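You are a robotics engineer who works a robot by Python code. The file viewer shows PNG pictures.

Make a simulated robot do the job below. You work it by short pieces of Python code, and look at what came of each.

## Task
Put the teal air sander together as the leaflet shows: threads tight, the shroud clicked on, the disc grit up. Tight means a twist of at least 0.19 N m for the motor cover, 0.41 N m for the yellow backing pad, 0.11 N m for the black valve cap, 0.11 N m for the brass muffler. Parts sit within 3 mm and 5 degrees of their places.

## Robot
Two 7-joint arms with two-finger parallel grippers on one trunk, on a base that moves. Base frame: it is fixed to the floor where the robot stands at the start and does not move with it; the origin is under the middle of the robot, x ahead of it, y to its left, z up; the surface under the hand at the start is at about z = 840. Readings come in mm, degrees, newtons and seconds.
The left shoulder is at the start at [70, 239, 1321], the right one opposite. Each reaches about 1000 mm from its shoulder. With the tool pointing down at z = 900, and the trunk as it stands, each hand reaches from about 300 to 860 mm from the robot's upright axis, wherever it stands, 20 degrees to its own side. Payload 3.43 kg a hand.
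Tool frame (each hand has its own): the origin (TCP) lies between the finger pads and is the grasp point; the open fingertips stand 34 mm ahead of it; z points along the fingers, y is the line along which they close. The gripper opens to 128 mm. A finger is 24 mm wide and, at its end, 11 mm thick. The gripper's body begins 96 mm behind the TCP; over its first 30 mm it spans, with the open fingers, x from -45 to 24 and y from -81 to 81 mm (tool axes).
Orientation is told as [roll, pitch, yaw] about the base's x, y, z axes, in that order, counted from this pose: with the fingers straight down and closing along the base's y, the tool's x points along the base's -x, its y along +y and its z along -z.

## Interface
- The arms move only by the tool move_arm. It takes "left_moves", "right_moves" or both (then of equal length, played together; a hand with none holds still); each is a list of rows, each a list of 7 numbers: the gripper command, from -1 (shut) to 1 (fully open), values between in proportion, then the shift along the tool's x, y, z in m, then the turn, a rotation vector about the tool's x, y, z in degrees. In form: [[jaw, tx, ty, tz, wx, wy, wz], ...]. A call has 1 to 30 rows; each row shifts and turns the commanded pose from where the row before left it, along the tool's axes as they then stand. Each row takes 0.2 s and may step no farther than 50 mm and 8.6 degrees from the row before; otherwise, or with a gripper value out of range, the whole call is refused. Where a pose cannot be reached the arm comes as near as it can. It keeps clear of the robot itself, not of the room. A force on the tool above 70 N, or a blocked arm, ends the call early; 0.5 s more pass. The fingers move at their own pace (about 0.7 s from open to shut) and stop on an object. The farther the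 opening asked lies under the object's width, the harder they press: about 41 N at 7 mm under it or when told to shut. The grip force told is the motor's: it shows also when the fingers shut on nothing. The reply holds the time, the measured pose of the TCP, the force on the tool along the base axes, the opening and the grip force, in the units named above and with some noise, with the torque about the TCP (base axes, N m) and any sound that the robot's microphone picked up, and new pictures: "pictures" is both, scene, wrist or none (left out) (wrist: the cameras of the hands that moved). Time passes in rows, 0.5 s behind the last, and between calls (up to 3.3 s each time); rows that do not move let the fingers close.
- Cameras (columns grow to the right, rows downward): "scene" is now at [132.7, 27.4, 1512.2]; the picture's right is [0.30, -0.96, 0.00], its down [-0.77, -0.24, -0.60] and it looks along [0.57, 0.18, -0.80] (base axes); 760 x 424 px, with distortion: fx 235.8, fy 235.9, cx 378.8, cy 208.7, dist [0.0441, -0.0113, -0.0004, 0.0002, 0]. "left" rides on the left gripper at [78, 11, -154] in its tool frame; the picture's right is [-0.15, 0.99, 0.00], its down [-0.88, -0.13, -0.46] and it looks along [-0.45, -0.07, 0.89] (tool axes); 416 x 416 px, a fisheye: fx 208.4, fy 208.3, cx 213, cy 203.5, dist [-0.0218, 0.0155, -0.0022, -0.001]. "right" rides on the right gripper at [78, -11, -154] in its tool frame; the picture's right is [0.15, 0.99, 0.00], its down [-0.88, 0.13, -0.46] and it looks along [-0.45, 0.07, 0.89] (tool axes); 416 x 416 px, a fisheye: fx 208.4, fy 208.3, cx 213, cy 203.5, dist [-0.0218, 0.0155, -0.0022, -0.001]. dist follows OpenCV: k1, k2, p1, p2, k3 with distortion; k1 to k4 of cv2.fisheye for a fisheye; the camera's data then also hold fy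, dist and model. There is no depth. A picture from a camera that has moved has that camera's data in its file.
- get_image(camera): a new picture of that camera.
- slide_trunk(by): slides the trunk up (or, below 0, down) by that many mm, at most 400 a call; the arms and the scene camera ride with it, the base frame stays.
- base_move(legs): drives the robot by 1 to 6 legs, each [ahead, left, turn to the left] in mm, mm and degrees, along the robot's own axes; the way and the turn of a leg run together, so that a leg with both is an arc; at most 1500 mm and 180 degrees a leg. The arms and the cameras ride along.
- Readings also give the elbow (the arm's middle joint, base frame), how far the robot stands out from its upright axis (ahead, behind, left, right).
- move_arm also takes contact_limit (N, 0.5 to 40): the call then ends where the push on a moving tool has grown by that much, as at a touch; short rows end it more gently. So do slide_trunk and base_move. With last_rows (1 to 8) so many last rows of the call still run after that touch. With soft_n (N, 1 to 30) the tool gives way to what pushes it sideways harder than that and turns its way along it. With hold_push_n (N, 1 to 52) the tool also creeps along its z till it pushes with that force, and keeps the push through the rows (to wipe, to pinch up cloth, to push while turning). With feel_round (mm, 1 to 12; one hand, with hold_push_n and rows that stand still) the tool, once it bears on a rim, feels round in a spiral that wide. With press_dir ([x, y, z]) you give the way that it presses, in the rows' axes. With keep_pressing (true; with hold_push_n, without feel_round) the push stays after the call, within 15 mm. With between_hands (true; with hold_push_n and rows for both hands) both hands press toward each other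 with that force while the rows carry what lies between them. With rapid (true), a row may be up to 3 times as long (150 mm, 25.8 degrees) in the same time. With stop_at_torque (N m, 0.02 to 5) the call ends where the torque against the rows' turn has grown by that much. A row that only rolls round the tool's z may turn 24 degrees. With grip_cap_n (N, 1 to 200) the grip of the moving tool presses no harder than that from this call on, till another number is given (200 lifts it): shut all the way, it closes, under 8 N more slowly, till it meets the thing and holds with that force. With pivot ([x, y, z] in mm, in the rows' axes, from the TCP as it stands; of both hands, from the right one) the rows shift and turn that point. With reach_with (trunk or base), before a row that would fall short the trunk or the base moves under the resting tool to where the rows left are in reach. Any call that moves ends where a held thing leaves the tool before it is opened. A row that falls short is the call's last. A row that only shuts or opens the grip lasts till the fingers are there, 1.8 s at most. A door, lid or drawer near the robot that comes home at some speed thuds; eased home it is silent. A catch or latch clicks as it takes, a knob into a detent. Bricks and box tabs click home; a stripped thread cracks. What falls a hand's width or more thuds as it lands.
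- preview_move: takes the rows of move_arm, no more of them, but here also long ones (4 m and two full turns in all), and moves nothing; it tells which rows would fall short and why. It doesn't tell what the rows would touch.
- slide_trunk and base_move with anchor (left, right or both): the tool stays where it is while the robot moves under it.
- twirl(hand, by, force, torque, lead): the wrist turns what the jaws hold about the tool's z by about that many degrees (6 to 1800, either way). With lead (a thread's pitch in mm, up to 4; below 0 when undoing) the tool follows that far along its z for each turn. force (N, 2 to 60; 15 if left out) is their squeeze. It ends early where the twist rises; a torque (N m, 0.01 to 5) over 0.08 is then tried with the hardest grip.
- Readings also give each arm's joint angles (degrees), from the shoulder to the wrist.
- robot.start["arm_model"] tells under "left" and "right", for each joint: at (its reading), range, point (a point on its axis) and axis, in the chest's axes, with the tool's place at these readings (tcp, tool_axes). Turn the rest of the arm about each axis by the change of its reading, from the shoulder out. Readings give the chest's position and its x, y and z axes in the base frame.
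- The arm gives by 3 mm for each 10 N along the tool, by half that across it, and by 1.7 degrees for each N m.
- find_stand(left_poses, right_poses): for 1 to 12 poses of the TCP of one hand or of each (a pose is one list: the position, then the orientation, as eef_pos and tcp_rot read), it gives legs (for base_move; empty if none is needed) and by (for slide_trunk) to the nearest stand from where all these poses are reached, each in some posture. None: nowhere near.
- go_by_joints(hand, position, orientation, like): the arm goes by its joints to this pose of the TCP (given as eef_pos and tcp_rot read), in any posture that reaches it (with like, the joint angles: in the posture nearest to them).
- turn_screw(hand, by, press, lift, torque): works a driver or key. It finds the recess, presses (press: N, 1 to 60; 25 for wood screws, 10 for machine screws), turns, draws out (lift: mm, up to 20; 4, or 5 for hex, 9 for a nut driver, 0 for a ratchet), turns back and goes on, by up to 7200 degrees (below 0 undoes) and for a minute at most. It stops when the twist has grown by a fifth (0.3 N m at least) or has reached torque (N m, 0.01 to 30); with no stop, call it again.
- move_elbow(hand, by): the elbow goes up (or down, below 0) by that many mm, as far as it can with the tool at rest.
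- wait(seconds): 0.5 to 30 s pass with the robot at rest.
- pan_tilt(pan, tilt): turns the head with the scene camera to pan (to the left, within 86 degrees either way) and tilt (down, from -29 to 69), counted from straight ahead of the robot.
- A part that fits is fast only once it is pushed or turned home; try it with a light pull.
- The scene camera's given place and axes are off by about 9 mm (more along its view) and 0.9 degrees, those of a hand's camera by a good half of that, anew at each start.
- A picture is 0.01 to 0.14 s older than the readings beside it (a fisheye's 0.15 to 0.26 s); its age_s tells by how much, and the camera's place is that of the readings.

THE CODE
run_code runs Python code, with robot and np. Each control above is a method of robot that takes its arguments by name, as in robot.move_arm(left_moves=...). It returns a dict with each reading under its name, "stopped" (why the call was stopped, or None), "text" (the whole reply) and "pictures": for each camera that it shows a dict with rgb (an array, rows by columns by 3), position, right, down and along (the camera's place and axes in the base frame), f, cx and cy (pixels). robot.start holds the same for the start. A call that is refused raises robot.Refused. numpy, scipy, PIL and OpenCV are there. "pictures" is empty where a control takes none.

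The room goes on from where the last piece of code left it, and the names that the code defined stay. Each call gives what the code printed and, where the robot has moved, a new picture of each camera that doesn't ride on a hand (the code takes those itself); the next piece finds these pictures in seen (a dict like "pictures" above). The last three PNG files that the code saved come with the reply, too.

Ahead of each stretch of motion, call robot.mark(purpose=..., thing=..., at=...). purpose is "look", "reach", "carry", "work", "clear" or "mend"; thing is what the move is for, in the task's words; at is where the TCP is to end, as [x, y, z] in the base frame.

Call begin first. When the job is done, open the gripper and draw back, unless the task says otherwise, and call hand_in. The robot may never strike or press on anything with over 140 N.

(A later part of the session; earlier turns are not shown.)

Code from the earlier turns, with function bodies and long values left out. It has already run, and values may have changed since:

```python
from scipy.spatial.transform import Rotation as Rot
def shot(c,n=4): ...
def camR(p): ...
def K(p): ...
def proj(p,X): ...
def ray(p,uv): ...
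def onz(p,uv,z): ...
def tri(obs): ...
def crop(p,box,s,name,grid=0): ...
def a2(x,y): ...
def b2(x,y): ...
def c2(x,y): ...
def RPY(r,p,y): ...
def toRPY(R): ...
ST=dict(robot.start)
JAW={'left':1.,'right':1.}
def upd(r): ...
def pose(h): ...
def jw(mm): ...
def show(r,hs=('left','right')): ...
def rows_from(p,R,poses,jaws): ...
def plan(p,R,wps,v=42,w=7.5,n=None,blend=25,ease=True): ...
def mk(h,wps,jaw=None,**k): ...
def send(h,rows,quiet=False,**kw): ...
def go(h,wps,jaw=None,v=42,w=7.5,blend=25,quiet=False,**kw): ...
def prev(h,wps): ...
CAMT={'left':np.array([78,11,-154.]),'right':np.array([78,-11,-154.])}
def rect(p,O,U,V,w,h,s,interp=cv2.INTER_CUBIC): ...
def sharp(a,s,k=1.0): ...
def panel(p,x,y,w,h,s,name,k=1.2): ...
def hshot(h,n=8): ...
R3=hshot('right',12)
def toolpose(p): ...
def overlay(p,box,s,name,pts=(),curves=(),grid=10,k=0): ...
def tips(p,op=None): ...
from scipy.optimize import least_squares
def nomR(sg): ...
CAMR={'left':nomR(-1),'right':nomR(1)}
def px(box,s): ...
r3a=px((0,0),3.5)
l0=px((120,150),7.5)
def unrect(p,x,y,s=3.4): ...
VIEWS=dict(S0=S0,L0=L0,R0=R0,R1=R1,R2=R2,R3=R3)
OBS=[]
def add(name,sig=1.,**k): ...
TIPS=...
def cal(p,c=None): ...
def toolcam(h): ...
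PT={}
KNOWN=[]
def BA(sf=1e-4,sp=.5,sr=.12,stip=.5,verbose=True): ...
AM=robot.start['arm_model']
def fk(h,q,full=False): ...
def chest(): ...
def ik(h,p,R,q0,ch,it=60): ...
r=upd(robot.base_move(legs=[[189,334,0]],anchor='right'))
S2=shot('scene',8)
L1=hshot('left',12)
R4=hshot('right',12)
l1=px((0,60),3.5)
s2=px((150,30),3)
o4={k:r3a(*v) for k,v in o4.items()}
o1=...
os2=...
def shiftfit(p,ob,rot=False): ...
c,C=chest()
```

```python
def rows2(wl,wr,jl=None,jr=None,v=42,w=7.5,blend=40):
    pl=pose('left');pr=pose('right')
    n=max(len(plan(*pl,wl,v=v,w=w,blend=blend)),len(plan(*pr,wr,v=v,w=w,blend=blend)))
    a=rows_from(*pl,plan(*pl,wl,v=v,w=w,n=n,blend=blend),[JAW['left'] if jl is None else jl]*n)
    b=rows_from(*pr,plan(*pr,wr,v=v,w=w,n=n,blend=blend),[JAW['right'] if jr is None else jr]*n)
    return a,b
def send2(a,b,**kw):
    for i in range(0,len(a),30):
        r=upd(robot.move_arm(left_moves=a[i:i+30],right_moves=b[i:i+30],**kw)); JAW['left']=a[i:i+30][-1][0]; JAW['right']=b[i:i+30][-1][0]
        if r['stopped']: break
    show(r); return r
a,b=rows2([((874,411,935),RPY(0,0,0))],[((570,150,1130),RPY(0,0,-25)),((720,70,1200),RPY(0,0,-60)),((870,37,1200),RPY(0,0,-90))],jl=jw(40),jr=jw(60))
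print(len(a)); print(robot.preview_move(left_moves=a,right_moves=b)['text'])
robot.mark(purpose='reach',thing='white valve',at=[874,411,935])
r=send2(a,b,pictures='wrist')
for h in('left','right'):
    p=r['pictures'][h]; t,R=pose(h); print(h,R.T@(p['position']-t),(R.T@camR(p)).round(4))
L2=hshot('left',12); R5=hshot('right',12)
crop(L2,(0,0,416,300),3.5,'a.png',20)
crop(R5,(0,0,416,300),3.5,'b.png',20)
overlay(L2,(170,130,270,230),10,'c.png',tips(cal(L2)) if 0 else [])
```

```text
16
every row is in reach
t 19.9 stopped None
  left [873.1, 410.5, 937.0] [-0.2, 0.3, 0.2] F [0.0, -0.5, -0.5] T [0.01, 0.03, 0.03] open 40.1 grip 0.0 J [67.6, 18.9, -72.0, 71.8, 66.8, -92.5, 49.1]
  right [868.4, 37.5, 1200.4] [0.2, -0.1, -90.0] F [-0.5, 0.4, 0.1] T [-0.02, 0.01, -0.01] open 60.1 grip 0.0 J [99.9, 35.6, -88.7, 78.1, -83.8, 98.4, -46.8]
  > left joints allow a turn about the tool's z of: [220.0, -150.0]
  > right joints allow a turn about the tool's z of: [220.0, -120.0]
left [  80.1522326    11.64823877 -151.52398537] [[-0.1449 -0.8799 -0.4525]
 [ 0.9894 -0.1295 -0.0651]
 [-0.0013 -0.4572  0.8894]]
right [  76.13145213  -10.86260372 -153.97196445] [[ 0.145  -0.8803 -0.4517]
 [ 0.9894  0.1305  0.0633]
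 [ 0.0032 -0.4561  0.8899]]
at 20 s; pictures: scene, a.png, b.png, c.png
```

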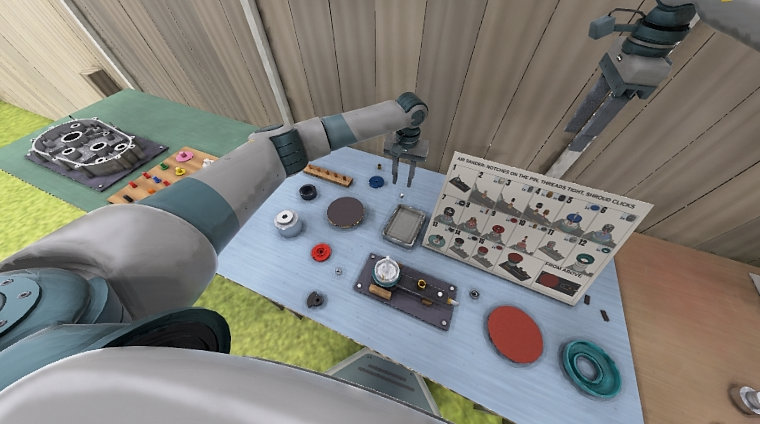

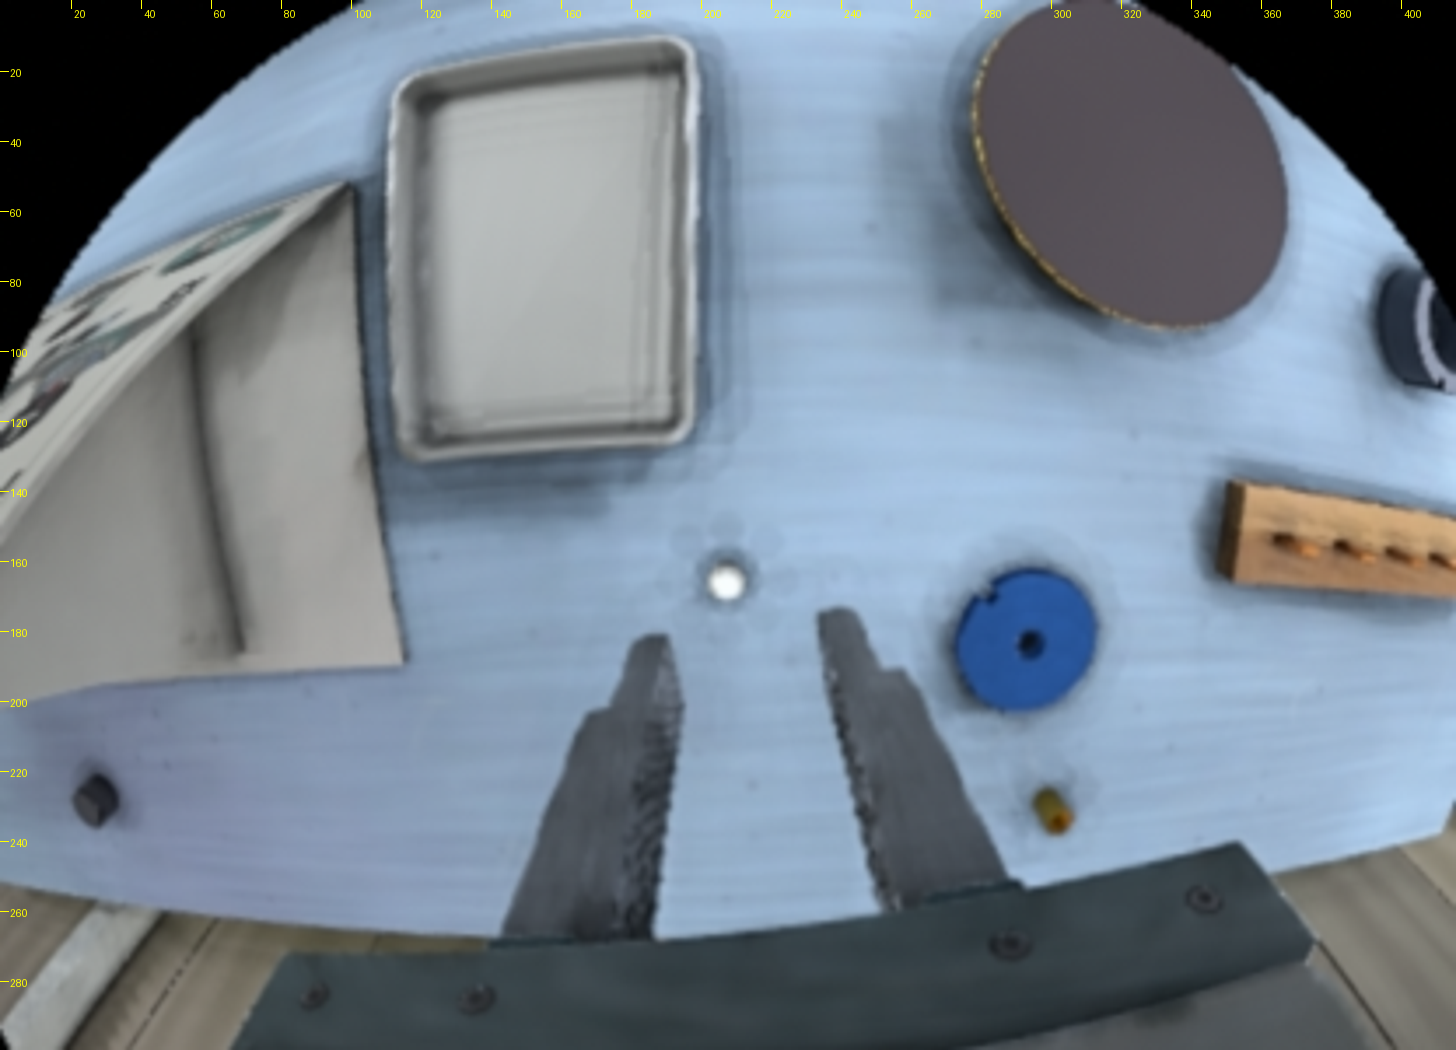

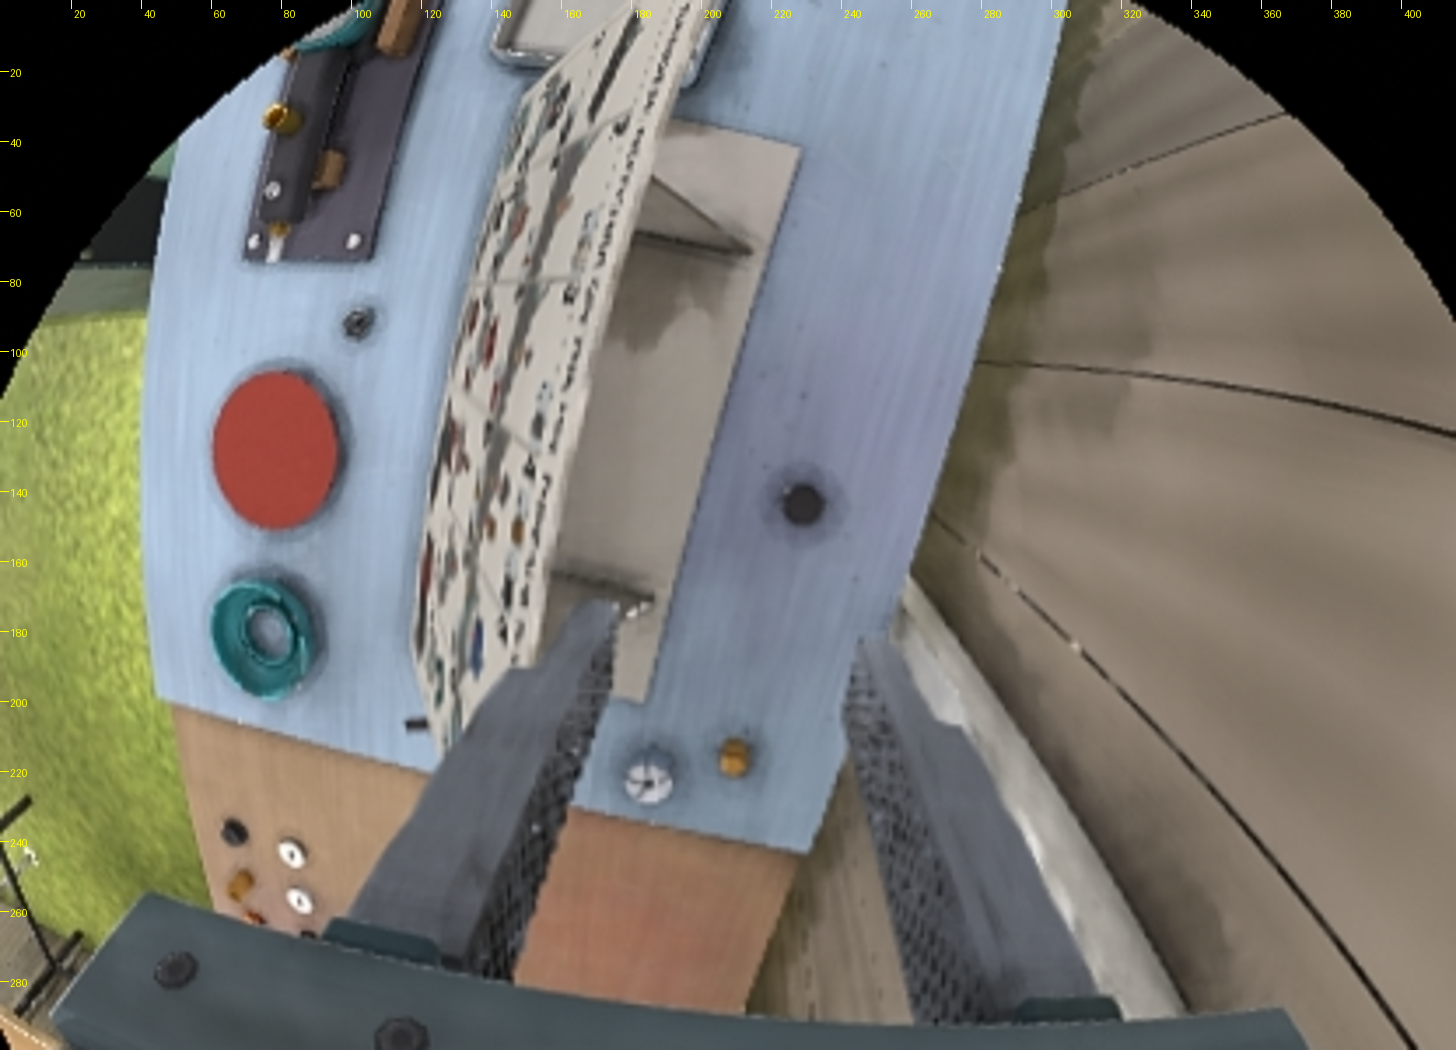

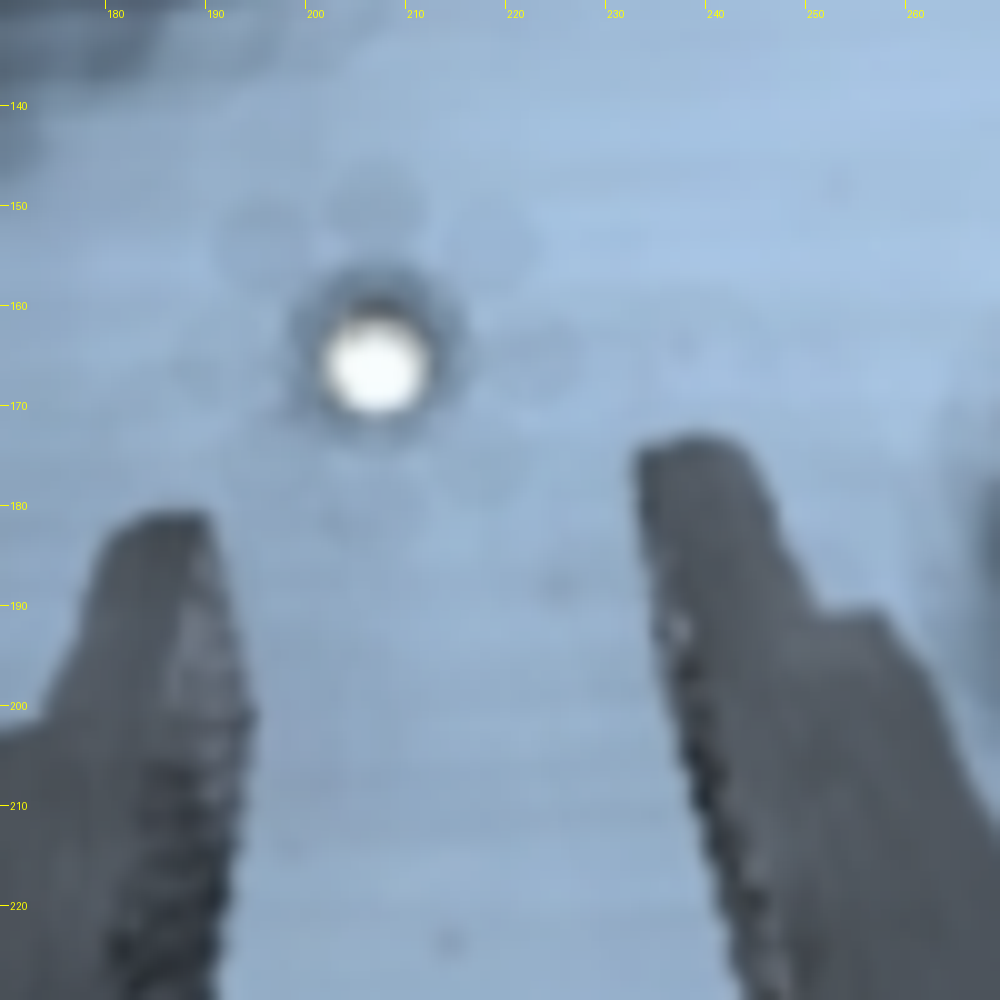

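```python
for h in('left','right'):
    for i in range(5):
        p=robot.get_image(camera=h)['pictures'][h]; print(h,p['position'],p['along'],p['age_s'])
    print(toolpose(L2 if h=='left' else R5)[0],toRPY(toolpose(L2 if h=='left' else R5)[1]),ST[h+'_eef_pos'],ST[h+'_tcp_rot'])
    c,C=chest(); p,Q=fk(h,ST[h+'_joint angles']); print('fk',c+C@p,toRPY(C@Q))
VIEWS.update(S2=S2,L1=L1,R4=R4,L2=L2,R5=R5)
for n,uv in o4.items(): add(n,.6,R4=uv)
for n,uv in o1.items(): add(n,.8,L1=uv)
for n,uv in os2.items(): add(n,.6,S2=uv)
add('b4',.6,L0=l0(418,437),L1=l1(265,399),S2=s2(670,679))
l2c=px((170,130),10)
add('valve',.4,L2=l2c(377,368)); add('blue',.5,L2=r3a(1030,644)); add('spacer',.7,L2=r3a(1053,812)); add('pad',1,L2=r3a(1130,170))
add('cap',.8,L1=l1(160,686),L2=r3a(95,802),R5=r3a(803,505))
for n,uv in dict(b1=(253,241),b3=(353,240),stud=(273,190),boss=(276,117),bearing=(356,324),disc=(275,450)).items(): add(n,.6,R5=r3a(*uv))
add('rotor',.8,R5=r3a(649,783),S0=a2(1043,668)); add('muff',.8,R5=r3a(734,760),S0=a2(1005,598))
OBS[:]=[o for o in OBS if not(o[0]=='pad' and o[1]=='L2')]
l2t=l2c
TIPS+=[('left',[12,-20.05,34],l2c(210,511)),('left',[-12,-20.05,34],l2c(257,715)),('left',[12,20.05,34],l2c(635,448))]
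D,SD=BA(sp=1.2,sr=.15)
for n in PT: print(n,PT[n].round(1),SD[n].round(1))
for v in D: print(v,D[v].round(2))
```

```text
left [ 793.7  422.4 1088.9] [ 0.4481 -0.0666 -0.8915] 0.204
left [ 793.7  422.4 1088.9] [ 0.4481 -0.0666 -0.8915] 0.204
left [ 793.7  422.4 1088.9] [ 0.4481 -0.0666 -0.8915] 0.204
left [ 793.7  422.4 1088.9] [ 0.4481 -0.0666 -0.8915] 0.204
left [ 793.7  422.4 1088.9] [ 0.4481 -0.0666 -0.8915] 0.204
[871.12104694 411.4050081  934.60777193] [-0.13230448  0.23456783  0.26694352] [873.1, 410.5, 937.0] [-0.2, 0.3, 0.2]
fk [869.0789666  406.90973615 938.73490063] [-0.069354    0.0442765   0.18782927]
right [ 857.   113.9 1354.2] [ 0.0664 -0.4532 -0.8889] 0.18
right [ 857.   113.9 1354.2] [ 0.0664 -0.4532 -0.8889] 0.18
right [ 857.   113.9 1354.2] [ 0.0664 -0.4532 -0.8889] 0.18
right [ 857.   113.9 1354.2] [ 0.0664 -0.4532 -0.8889] 0.18
right [ 857.   113.9 1354.2] [ 0.0664 -0.4532 -0.8889] 0.18
[ 867.9574881    35.58726351 1200.35576462] [  0.01598943  -0.1119435  -90.06255017] [868.4, 37.5, 1200.4] [0.2, -0.1, -90.0]
fk [ 866.08630748   33.37726129 1201.31609371] [  0.19271385   0.05039596 -90.09074053]
cost 41.34850727032645 387 174
scene [ 4.541 -1.691  4.816  0.076  0.12  -0.6   -0.   ] [3.08 3.24 2.04 0.25 0.24 0.19 0.  ]
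left [ 0.038 -2.023  0.962 -0.255  0.04   0.354 -0.   ] [0.83 0.94 0.89 0.25 0.21 0.16 0.  ]
right [ 2.572 -3.209 17.659 -0.338  0.227 -0.045 -0.   ] [0.63 0.69 0.72 0.19 0.14 0.13 0.  ]
('tip', 'right', [-12, -64.1, 34], array([ 0.6, -0.3]))
('tip', 'right', [12, 64.1, 34], array([-0.7, -0.4]))
('tip', 'right', [-12, 64.1, 34], array([-0.5,  0.8]))
('tip', 'left', [-12, 64.1, 34], array([0.1, 0.7]))
('tip', 'left', [12, -64.1, 34], array([ 0.4, -0.6]))
('tip', 'left', [-12, -20.05, 34], array([0.1, 1.2]))
('tip', 'left', [12, 20.05, 34], array([-0.7, -0.2]))
b1 [480.8 195.6 851. ] [1.  1.  2.2]
b2 [503.1 434.3 850.4] [1.2 1.4 1.8]
b3 [574.7 186.6 851.3] [1.3 0.9 2.2]
bearing [581.7 124.8 846.2] [1.2 0.9 2.1]
blue [904.2 515.2 839.7] [2.1 1.9 3. ]
boss [536.4 273.3 916.8] [1.1 1.1 1.9]
cover [618.9 719.5 902.6] [1.7 1.7 2.4]
cw [432.8 526.9 851. ] [1.3 1.8 2. ]
disc [512.7  30.8 848.6] [1.2 1.3 2.2]
l12 [704.  -89.9 962.2] [2.1 1.7 1.7]
l14 [702.5 192.1 898.7] [1.9 0.8 1.7]
l14i [709.4 157.  918. ] [1.8 0.9 1.5]
l15 [693.7 125.4 898.5] [1.6 0.9 1.6]
l15i [701.1  90.1 917.9] [1.6 0.9 1.4]
l16 [690.5  45.6 909.5] [1.6 1.  1.6]
l5 [ 756.   -28.7 1039.4] [2.  1.2 1.3]
l5i [ 771.   -54.  1070.8] [2.4 1.5 1.3]
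l7 [746.7 243.3 963.1] [2.3 1.2 1.5]
l9 [729.2 109.8 962.4] [1.7 0.9 1.3]
pad [718.2 563.2 863.3] [3.8 2.3 5. ]
red [565.9 583.3 847.3] [1.5 1.6 2. ]
shaft [543.4 366.4 993.8] [1.3 1.8 1.8]
spacer [979.9 526.3 847.5] [2.7 1.9 2.8]
stud [531.3 223.3 900.4] [1.1 0.9 2.1]
valve [864.8 404.2 843.3] [1.5 1.1 2.2]
b4 [596.8 426.1 851.6] [2.  1.7 3.4]
cap [915.5  21.  846.8] [2.  2.6 3.7]
muff [ 896.8 -185.9  847.2] [2.9 3.2 5.1]
rotor [ 832.7 -204.3  864. ] [2.6 3.  4.5]
S0 [ 0.16 -0.01 -0.34  0.02  0.   -0.02]
L0 [ 0.57 -0.   -0.34 -0.01  0.12  0.01]
R0 [ 0.54  0.29 -0.11 -0.01  0.07  0.02]
R1 [ 0.56 -1.57 -0.85  0.11  0.05 -0.  ]
R2 [-1.05 -1.01 -2.53  0.07 -0.05  0.  ]
R3 [-0.68  1.53 -0.35 -0.29 -0.2  -0.18]
S2 [-0.03 -0.04  0.36 -0.02  0.    0.  ]
L1 [-0.54  0.43 -0.25 -0.03 -0.1  -0.05]
R4 [ 0.48  0.81 -0.12 -0.01  0.06  0.01]
L2 [-0.45  0.03  0.21 -0.   -0.05  0.01]
R5 [ 0.65 -0.34 -0.2   0.05  0.07  0.06]
at 20 s; pictures: none, as the robot has not moved
```

```python
EST={}
def kf_reset(h,vp=100.,vr=4.):
    EST[h]=dict(p=np.array(ST[h+'_eef_pos'],float),R=RPY(*ST[h+'_tcp_rot']),vp=vp,vr=vr,camt=-1)
def kf_meas(h,p,R,mp=.65,mr=.015):
    e=EST[h]
    if np.linalg.norm(p-e['p'])>4.5+3*np.sqrt(e['vp']): e['vp']+=25
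    if np.degrees(Rot.from_matrix(R@e['R'].T).magnitude())>.7+3*np.sqrt(e['vr']): e['vr']+=1
    k=e['vp']/(e['vp']+mp); e['p']=e['p']+k*(p-e['p']); e['vp']*=1-k
    k=e['vr']/(e['vr']+mr); e['R']=Rot.from_rotvec(k*Rot.from_matrix(R@e['R'].T).as_rotvec()).as_matrix()@e['R']; e['vr']*=1-k
def kf_pred(h,rows):
    e=EST[h]; L=0;A=0
    for r in rows:
        t=np.array(r[1:4])*1000; e['p']=e['p']+e['R']@t; e['R']=e['R']@Rot.from_rotvec(r[4:7],degrees=True).as_matrix(); L+=np.linalg.norm(t); A+=np.linalg.norm(r[4:7])
    if L+A>0: e['vp']+=.04+(min(L,300)*.005)**2+(min(A,90)*.015)**2; e['vr']+=.0005+(min(L,300)*.0005)**2+(min(A,90)*.002)**2
def after(r,rows={},loose=()):
    upd(r)
    for h in('left','right'):
        if h in loose or (r['stopped'] and h in rows): kf_reset(h)
        elif h in rows: kf_pred(h,rows[h])
        else: EST[h]['vp']+=.01
        kf_meas(h,np.array(r[h+'_eef_pos'],float),RPY(*r[h+'_tcp_rot']))
    return r
for h,p in(('left',L2),('right',R5)):
    kf_reset(h); kf_meas(h,np.array(ST[h+'_eef_pos']),RPY(*ST[h+'_tcp_rot'])); kf_meas(h,*toolpose(p))
def pose(h): return EST[h]['p'].copy(),EST[h]['R'].copy()
def send(h,rows,quiet=False,**kw):
    special=any(k in kw for k in('hold_push_n','soft_n','pivot','reach_with'))
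    for i in range(0,len(rows),30):
        rr=rows[i:i+30]
        r=after(robot.move_arm(**{h+'_moves':rr},**kw),{h:rr},loose=(h,) if special else ()); JAW[h]=rr[-1][0]
        if r['stopped']: break
    if not quiet: show(r,(h,)); print('  est',EST[h]['p'].round(1),toRPY(EST[h]['R']).round(1))
    return r
def send2(a,b,**kw):
    for i in range(0,len(a),30):
        r=after(robot.move_arm(left_moves=a[i:i+30],right_moves=b[i:i+30],**kw),{'left':a[i:i+30],'right':b[i:i+30]}); JAW['left']=a[i:i+30][-1][0]; JAW['right']=b[i:i+30][-1][0]
        if r['stopped']: break
    show(r); return r
def wait(s=.5): return after(robot.wait(seconds=s))
def hshot(h,n=10):
    p=shot(h,n); p['hand']=h; p['open']=ST[h+'_opening']
    if EST[h]['camt']!=ST['clock']: kf_meas(h,*toolpose(p)); EST[h]['camt']=ST['clock']
    t,R=pose(h); p['position']=t+R@CAMT[h]; p['right'],p['down'],p['along']=(R@CAMR[h]).T; p['J']=list(ST[h+'_joint angles']); return p
def sshot(n=8):
    p=shot('scene',n); p['hand']='scene'; return p
def circ(c,r,z=None,n=48):
    a=np.linspace(0,2*np.pi,n+1); return np.c_[c[0]+r*np.cos(a),c[1]+r*np.sin(a),np.full(n+1,c[2] if z is None else z)]
def zoom(p,X,half=40,s=None,name='a.png',pts=(),curves=(),k=.8,gam=1.,ft=True):
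    q=cal(p); u,v=proj(q,X)[0]; box=(int(u)-half,int(v)-half,int(u)+half,int(v)+half); s=s or int(1000/(2*half))
    if gam!=1: q['rgb']=((q['rgb']/255.)**gam*255).astype(np.uint8)
    pts=list(pts)
    if ft and p['hand']!='scene': pts+=list(tips(p)[[0,1,3,4]])
    overlay(q,box,s,name,pts,curves,10,k); return px(box,s)
V=onz(cal(L2),l2c(377,368),845); print(V,pose('left')[0])
robot.mark(purpose='reach',thing='white valve',at=[V[0],V[1],878])
r=go('left',[((V[0],V[1],888),RPY(0,0,0))],jaw=jw(32),v=25)
L3=hshot('left'); z=zoom(L3,V,curves=[circ(V,6)])
```

```text
[864.34197618 405.00132956 845.        ] [872.11372885 410.95103818 935.80776074]
t 21.2 stopped None
  left [863.7, 404.9, 888.9] [0.0, -0.1, -0.1] F [1.0, 0.3, 0.8] T [-0.02, -0.04, 0.02] open 32.2 grip 0.0 J [64.8, 18.1, -74.4, 70.3, 64.8, -88.3, 49.0]
  > left joints allow a turn about the tool's z of: [220.0, -170.0]
  est [864.1 405.  888.4] [-0. -0. -0.]
at 21 s; pictures: scene, a.png
```

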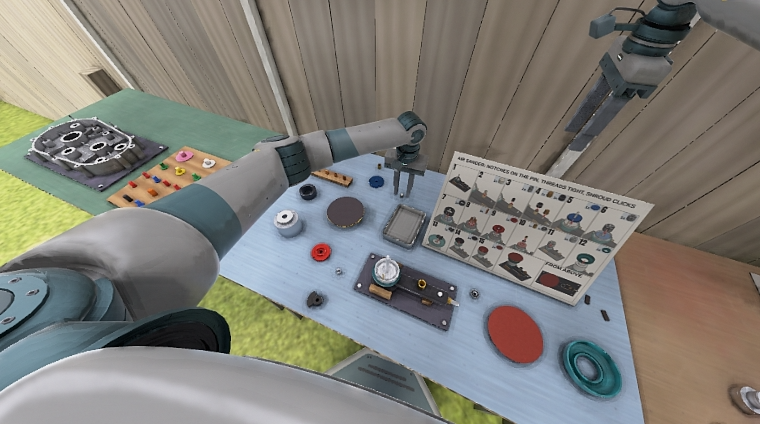

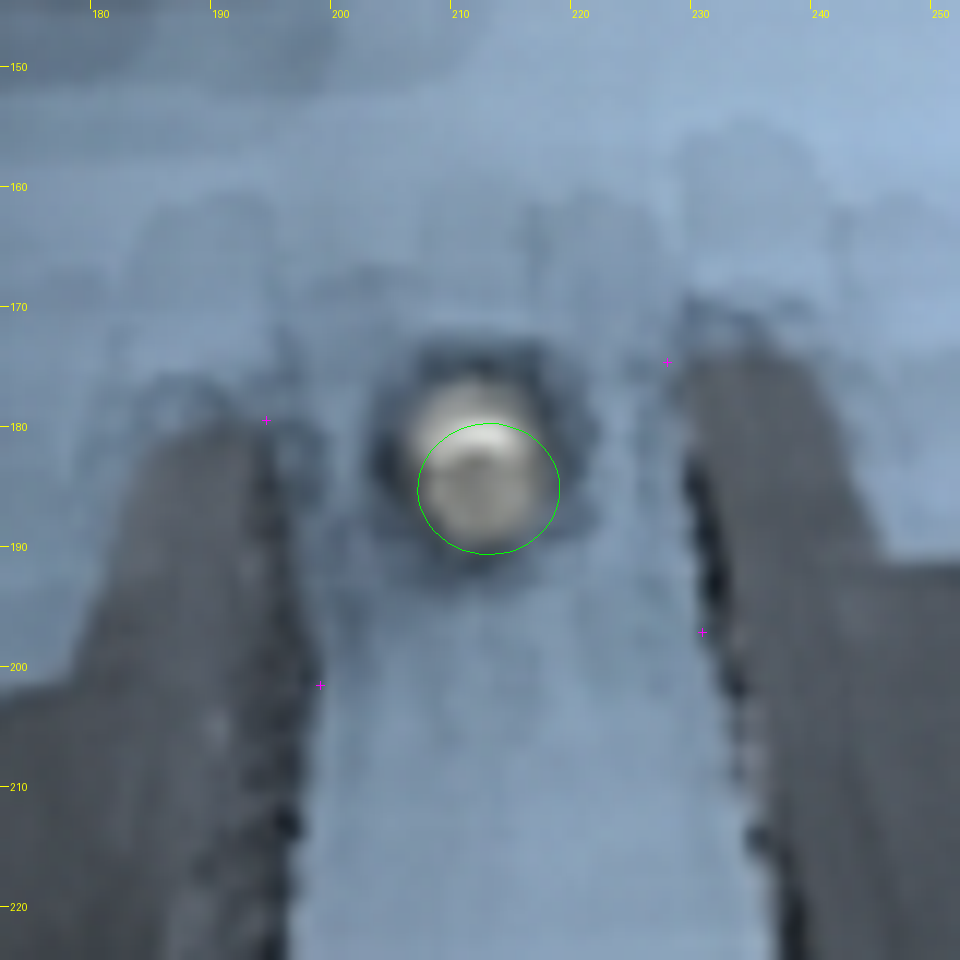

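```python
def line(h,T,R=None,step=3.,jaw=None):
    p,Q=pose(h); R=Q if R is None else R; n=max(1,int(np.ceil(np.linalg.norm(np.array(T)-p)/step)))
    return rows_from(p,Q,plan(p,Q,[(T,R)],n=n,ease=False),[JAW[h] if jaw is None else jaw]*n)
V=onz(cal(L3),z(482,492),846); print(V)
rows=line('left',(V[0],V[1],864),RPY(0,0,0),step=1.5)
r=send('left',rows,contact_limit=3)
for i in range(2): r=wait(); print(r['left_eef_pos'],r['left_ft_force'])
L4=hshot('left'); print(pose('left')[0]); z=zoom(L4,V,curves=[circ(V,4)])
```

```text
[864.04446061 404.45734774 846.        ]
t 24.4 stopped stopped in row 14 (left hand): the force on the tool changed by as much as was asked; the commanded pose now lies on the row's line, as far along as the tool got
  left [862.3, 403.9, 874.9] [-0.1, 0.0, -0.1] F [-0.5, 0.0, 1.1] T [-0.03, 0.01, -0.01] open 32.2 grip 0.1 J [63.7, 17.7, -74.5, 69.0, 64.1, -87.0, 48.3]
  > left joints allow a turn about the tool's z of: [220.0, -170.0]
  > stopped in row 14 (left hand): the force on the tool changed by as much as was asked; the commanded pose now lies on the row's line, as far along as the tool got
  est [862.3 403.9 874.9] [-0.1  0.  -0.1]
[862.2, 403.9, 874.9] [-0.9, -0.6, 0.8]
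[862.2, 404.0, 874.9] [0.3, 0.1, 0.3]
[862.5562531  404.34781638 874.51524846]
at 25 s; pictures: scene, a.png
```

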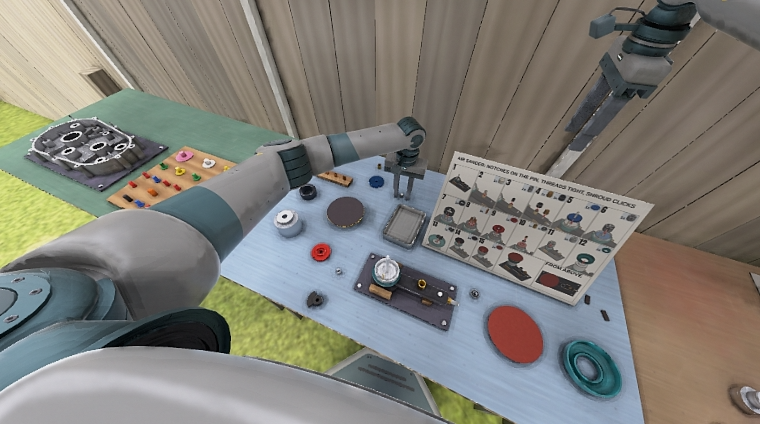

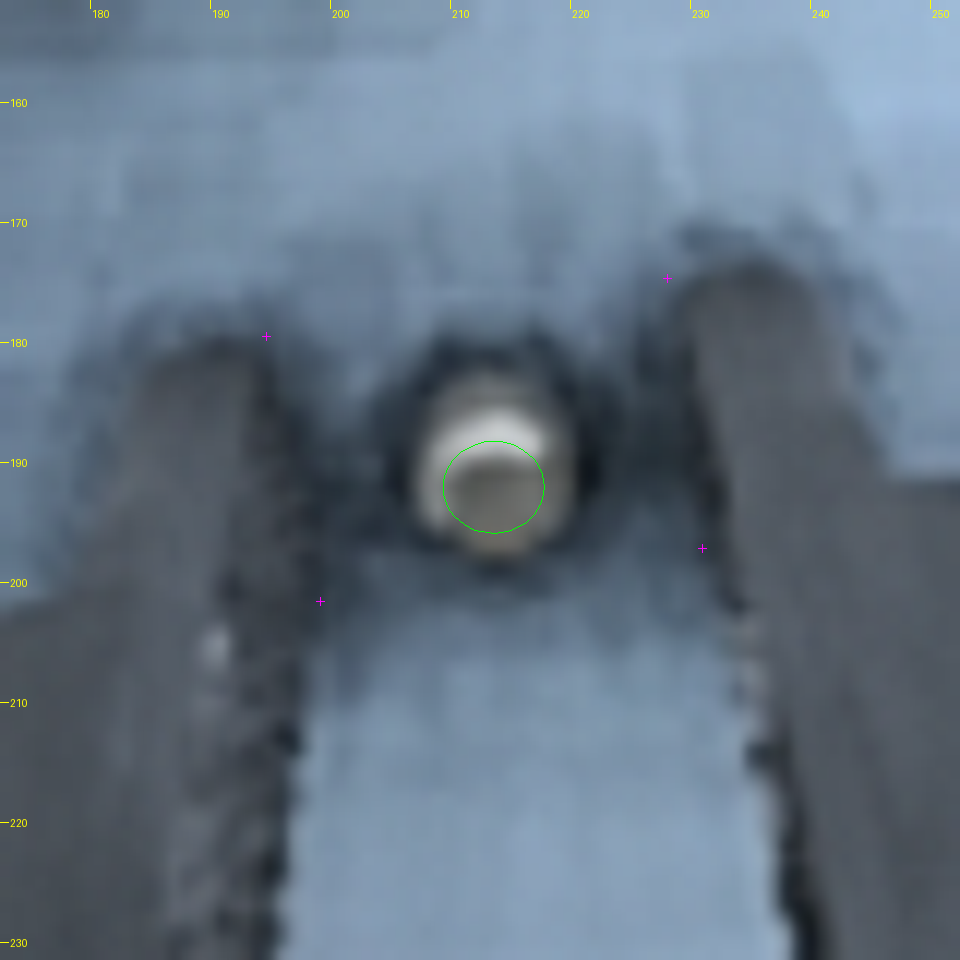

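```python
ZT=840.3
p,R=pose('left')
rows=line('left',p+[0.3,0,3.5],RPY(0,0,0),step=2)
rows+=[[-1,0,0,0,0,0,0]]
r=send('left',rows,grip_cap_n=15)
L5=hshot('left'); z=zoom(L5,V,curves=[circ(V,4)])
```

```text
t 27.8 stopped None
  left [863.9, 404.6, 877.5] [0.3, -0.2, -0.2] F [0.0, -1.3, 0.4] T [-0.02, -0.01, -0.01] open 10.5 grip 17.4 J [63.9, 17.8, -74.5, 69.6, 63.9, -87.5, 48.8]
  > left joints allow a turn about the tool's z of: [220.0, -170.0]
  est [863.1 404.4 877.9] [ 0.1 -0.  -0. ]
at 28 s; pictures: scene, a.png
```

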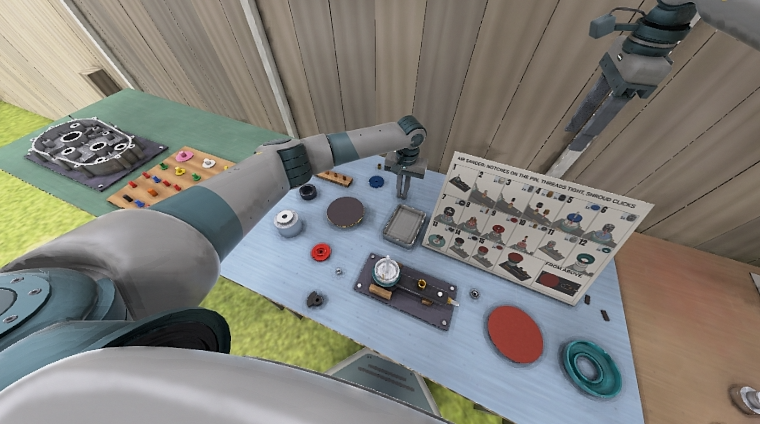

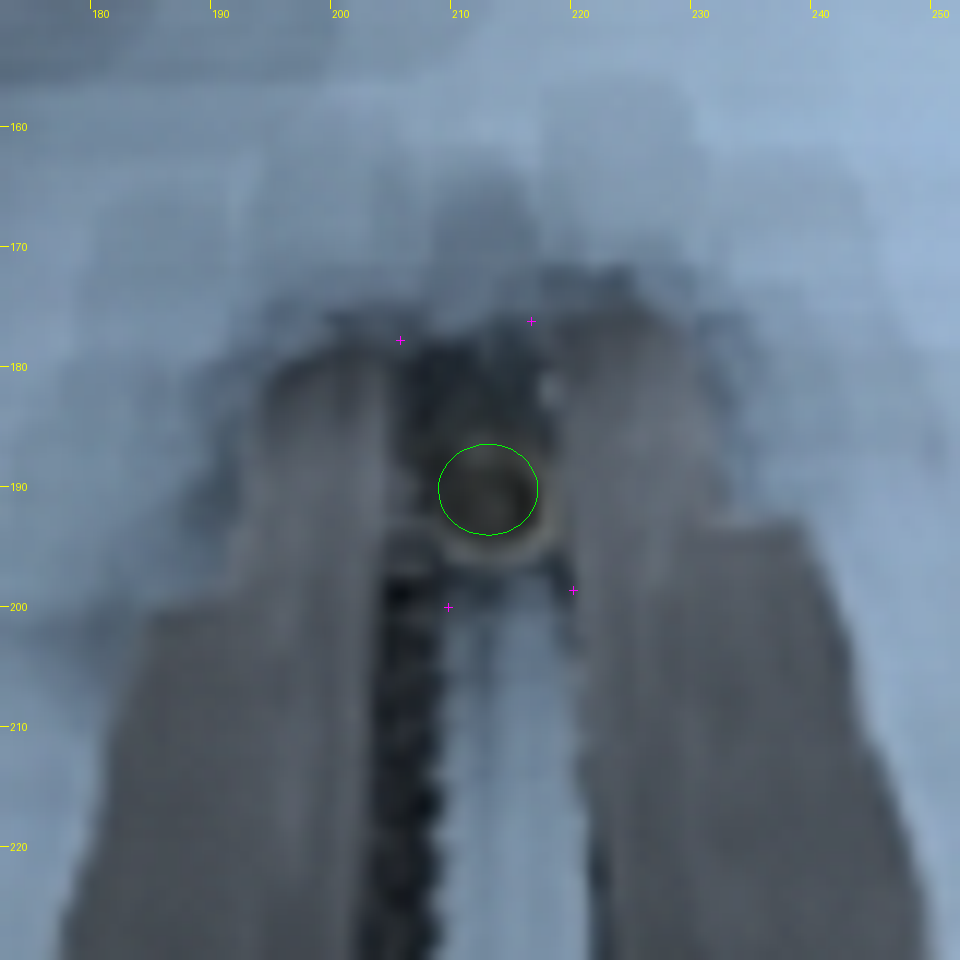

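```python
D0=RPY(0,0,0)
p,R=pose('left')
wps=[(p+[0,0,45],D0),((690,400,1000),D0),((600,292,1000),D0)]
prev('left',wps+[((536,273,955),D0)])
robot.mark(purpose='carry',thing='white valve',at=[536,273,952])
r=go('left',wps,blend=50)
L6=hshot('left'); crop(L6,(0,0,416,300),3.5,'a.png',20)
z6=zoom(L6,PT['boss']+[0,30,0],half=75,s=7,name='b.png',pts=[PT[n] for n in('boss','stud','shaft','b1','b3')])
```

```text
every row is in reach
t 30.5 stopped None
  left [600.5, 292.9, 1000.6] [0.3, 0.0, -0.1] F [-0.6, -0.3, 0.4] T [0.01, -0.05, 0.01] open 10.5 grip 17.6 J [71.3, 16.5, -83.5, 120.9, 74.7, -100.1, 101.9]
  > left joints allow a turn about the tool's z of: [270.0, -70.0]
  est [ 600.4  292.7 1000.5] [ 0.2 -0.  -0.1]
at 30 s; pictures: scene, a.png, b.png
```

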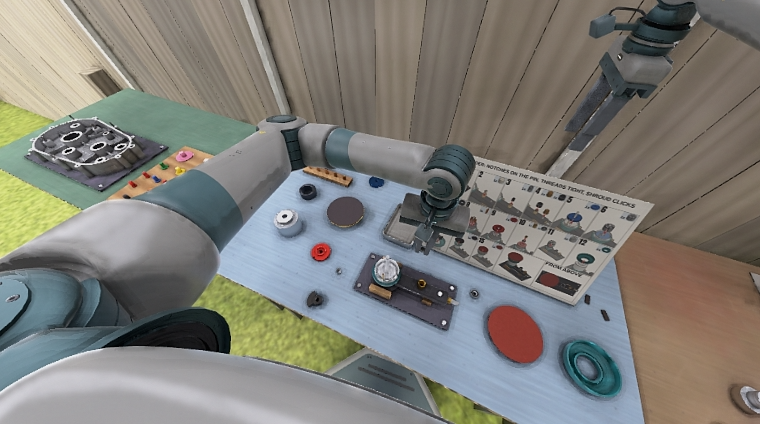

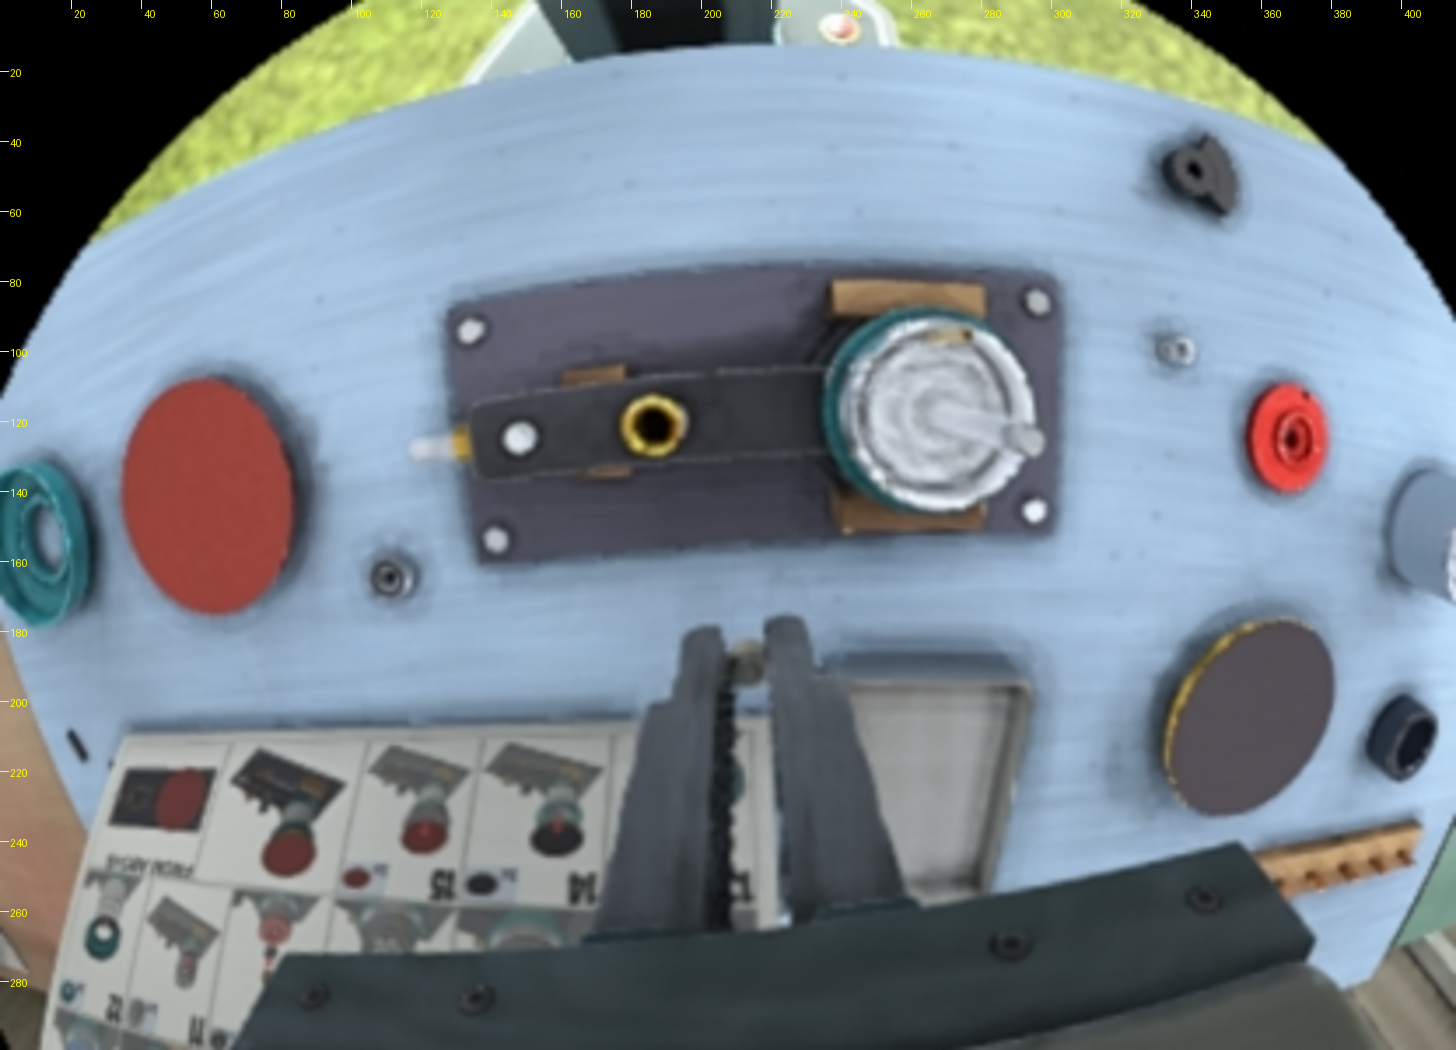

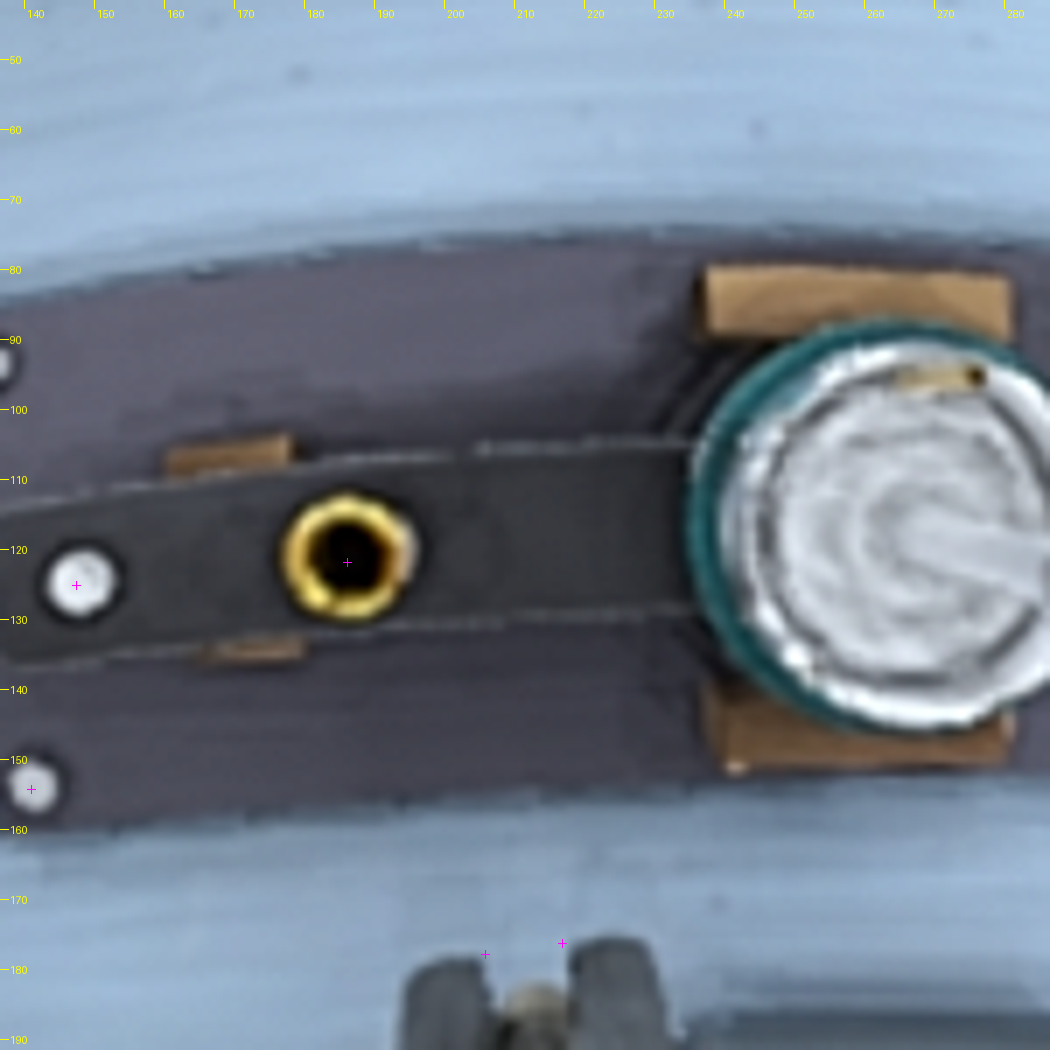

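```python
from scipy.ndimage import map_coordinates
def samp(img,uv):
    return np.stack([map_coordinates(img[...,c].astype(float),[uv[:,1],uv[:,0]],order=3,mode='nearest') for c in range(3)],-1)
def blob(p,uv,rad=4,sign=1,w=(1,1,1)):
    g=p['rgb'].astype(float)@np.array(w,float)*sign; uv=np.array(uv,float)
    for i in range(6):
        u0,v0=int(round(uv[0])),int(round(uv[1])); R_=int(rad+3)
        vv,uu=np.mgrid[v0-R_:v0+R_+1,u0-R_:u0+R_+1]; a=g[vv,uu]; d=np.hypot(uu-uv[0],vv-uv[1])
        bg=np.median(a[(d>rad)&(d<rad+1.5)]); pk=np.percentile(a[d<rad],75); W=np.clip((a-bg)/(pk-bg)-.25,0,.5)*(d<rad+.5)
        uv=np.array([(W*uu).sum(),(W*vv).sum()])/W.sum()
    return uv
def fitcirc(p,c,r,w=(1,1,1),sign=0,span=2.5,angs=None,fixr=False,it=3,verbose=True):
    """fit x,y,(r) of a level circle at height c[2]; sign: +1 if the feature w rises outward, -1 falls, 0 any colour edge"""
    q=cal(p); c=np.array(c,float); A=np.radians(np.arange(0,360,6.) if angs is None else np.array(angs,float)); img=p['rgb']
    dirs=np.c_[np.cos(A),np.sin(A),0*A]
    for k in range(it):
        ts=np.arange(-span,span+.01,.1)
        X=c+dirs[:,None,:]*(r+ts)[None,:,None]; v=samp(img,proj(q,X.reshape(-1,3))).reshape(len(A),len(ts),3)
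        g=np.gradient(v,axis=1); g=np.linalg.norm(g,axis=2) if sign==0 else sign*(g@np.array(w,float))
        i=g.argmax(1); m=g.max(1); ok=(i>0)&(i<len(ts)-1)&(m>.2*np.median(m)); t=ts[i]
        M=dirs[ok,:2] if fixr else np.c_[dirs[ok,:2],np.ones(ok.sum())]
        s=least_squares(lambda x:M@x-t[ok],np.zeros(M.shape[1]),loss='cauchy',f_scale=.35)
        c[:2]+=s.x[:2]; r+=0 if fixr else s.x[2]; span=max(1.5,span*.7)
    if verbose: print('circle',c.round(2),'r',round(r,2),'n',ok.sum(),'mad',np.median(np.abs(s.fun)).round(2))
    return c,r
VIEWS.update(L6=L6,L3=L3,L4=L4)
for n,uv in dict(b1=(470,330),b2=(1038,301),b3=(496,540),b4=(1035,511),stud=(519,437)).items(): add(n,.35,L6=blob(L6,r3a(*uv),5.5))
for n,uv in dict(shaft=(1028,440),bearing=(389,577),cw=(1193,169),red=(1291,438),disc=(208,494),l15=(424,836),l15i=(356,878),l14=(557,838),l14i=(481,884),l16=(289,854),l12=(102,938)).items(): add(n,.6,L6=r3a(*uv))
c,rr=fitcirc(L6,PT['boss'],9.5,w=(1,1,-1),sign=-1); add('boss',.3,L6=proj(cal(L6),c)[0])
fitcirc(L6,PT['boss'],6.5,w=(1,1,-1),sign=1)
for v in('R3','R4'):
    c,rr=fitcirc(VIEWS[v],PT['boss'],9.5,w=(1,1,-1),sign=-1,span=3); add('boss',.3,**{v:proj(cal(VIEWS[v]),c)[0]})
    for n in('b1','b2','b3','stud'):
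        o=[o for o in OBS if o[0]==n and o[1]==v][0]; add(n,.35,**{v:blob(VIEWS[v],o[2],5.5 if n!='b2' else 4)})
KNOWN[:]=[('valve',2,ZT+10,1.5),('blue',2,ZT+6,1.5),('spacer',2,ZT+10,2)]
add('valve',.5,L3=px((173,145),12)(482,470),L4=px((173,152),12)(495,484))
D,SD=BA(sp=1.0,sr=.15)
for n in PT:
    if n[0]!='l': print(n,PT[n].round(1),SD[n].round(1))
for v in D: print(v,D[v].round(2))
```

```text
circle [535.72 273.49 916.85] r 9.88 n 60 mad 0.11
circle [535.44 273.22 916.85] r 6.01 n 60 mad 0.2
circle [533.8  274.87 916.85] r 9.6 n 55 mad 0.21
circle [535.65 272.83 916.85] r 9.63 n 60 mad 0.1
cost 56.40464286989976 446 192
scene [ 3.372  0.235  4.884  0.253  0.185 -0.63  -0.   ] [2.79 2.97 1.89 0.23 0.22 0.17 0.  ]
left [-0.842 -1.749 -0.554 -0.245  0.243  0.351 -0.   ] [0.67 0.73 0.91 0.19 0.16 0.13 0.  ]
right [ 2.642 -3.509 17.554 -0.44   0.218 -0.011 -0.   ] [0.58 0.63 0.68 0.17 0.13 0.11 0.  ]
('cw', 'R0', array([-1.1, -0.2]))
('valve', 'R2', array([0.1, 1.1]))
('tip', 'right', [-12, -64.1, 34], array([ 0.6, -0.3]))
('tip', 'right', [12, 64.1, 34], array([-0.8, -0.5]))
('tip', 'right', [-12, 64.1, 34], array([-0.5,  0.7]))
('tip', 'left', [-12, 64.1, 34], array([-0.2,  0.6]))
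('tip', 'left', [12, -64.1, 34], array([ 0.9, -0.8]))
('tip', 'left', [12, -20.05, 34], array([ 0.5, -0.5]))
('tip', 'left', [-12, -20.05, 34], array([0.4, 0.9]))
('tip', 'left', [12, 20.05, 34], array([-0.7, -0.2]))
b1 [481.2 196.  850.4] [0.8 0.7 1.6]
b2 [503.3 434.6 851.5] [0.9 1.1 1.5]
b3 [575.1 187.  851.3] [0.9 0.7 1.6]
bearing [581.8 125.3 846.3] [1.  0.8 1.7]
blue [901.1 513.5 845.1] [1.4 1.3 1.4]
boss [536.2 273.7 917.7] [0.7 0.7 1.2]
cover [619.  719.8 903.2] [1.6 1.6 2.2]
cw [433.1 526.7 850.6] [1.  1.5 1.8]
disc [512.7  31.4 848.8] [1.  1.2 1.9]
pad [718.5 563.5 863.9] [3.7 2.2 4.9]
red [566.2 583.4 847. ] [1.2 1.5 1.8]
shaft [544.3 368.  992.4] [0.8 1.  1.3]
spacer [978.4 526.2 850. ] [2.  1.4 1.5]
stud [531.5 223.6 900.2] [0.8 0.6 1.3]
valve [862.6 404.2 847.9] [1.  0.7 1.5]
b4 [597.2 425.8 851. ] [1.2 1.1 2.2]
cap [915.3  21.  847. ] [1.8 2.5 3.3]
muff [ 896.4 -185.2  848.9] [2.7 3.2 4.9]
rotor [ 832.4 -203.6  865.4] [2.5 2.9 4.4]
S0 [ 0.15  0.09 -0.27  0.02 -0.01 -0.02]
L0 [ 0.18  0.04 -0.14 -0.02  0.07  0.01]
R0 [ 0.53  0.07 -0.13  0.    0.11 -0.01]
R1 [ 0.55 -1.09 -0.83  0.13  0.08  0.01]
R2 [-0.91 -0.4  -2.77  0.01 -0.03  0.1 ]
R3 [-0.43  1.26  0.17 -0.36 -0.23 -0.24]
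S2 [-0.08 -0.09  0.28 -0.01  0.01 -0.  ]
L1 [-0.51  0.38 -0.19 -0.05 -0.17 -0.03]
R4 [ 0.74  0.62  0.27 -0.03  0.06 -0.03]
L2 [-0.68 -0.4   0.04  0.03 -0.08 -0.  ]
R5 [ 0.44 -0.42 -0.3   0.11  0.07  0.08]
L6 [ 0.28  1.21 -1.83 -0.05  0.13 -0.01]
L3 [-0.19  0.76  0.06 -0.06 -0.02 -0.  ]
L4 [-0.23 -0.24 -0.01  0.02 -0.02 -0.  ]
at 30 s; pictures: none, as the robot has not moved
```

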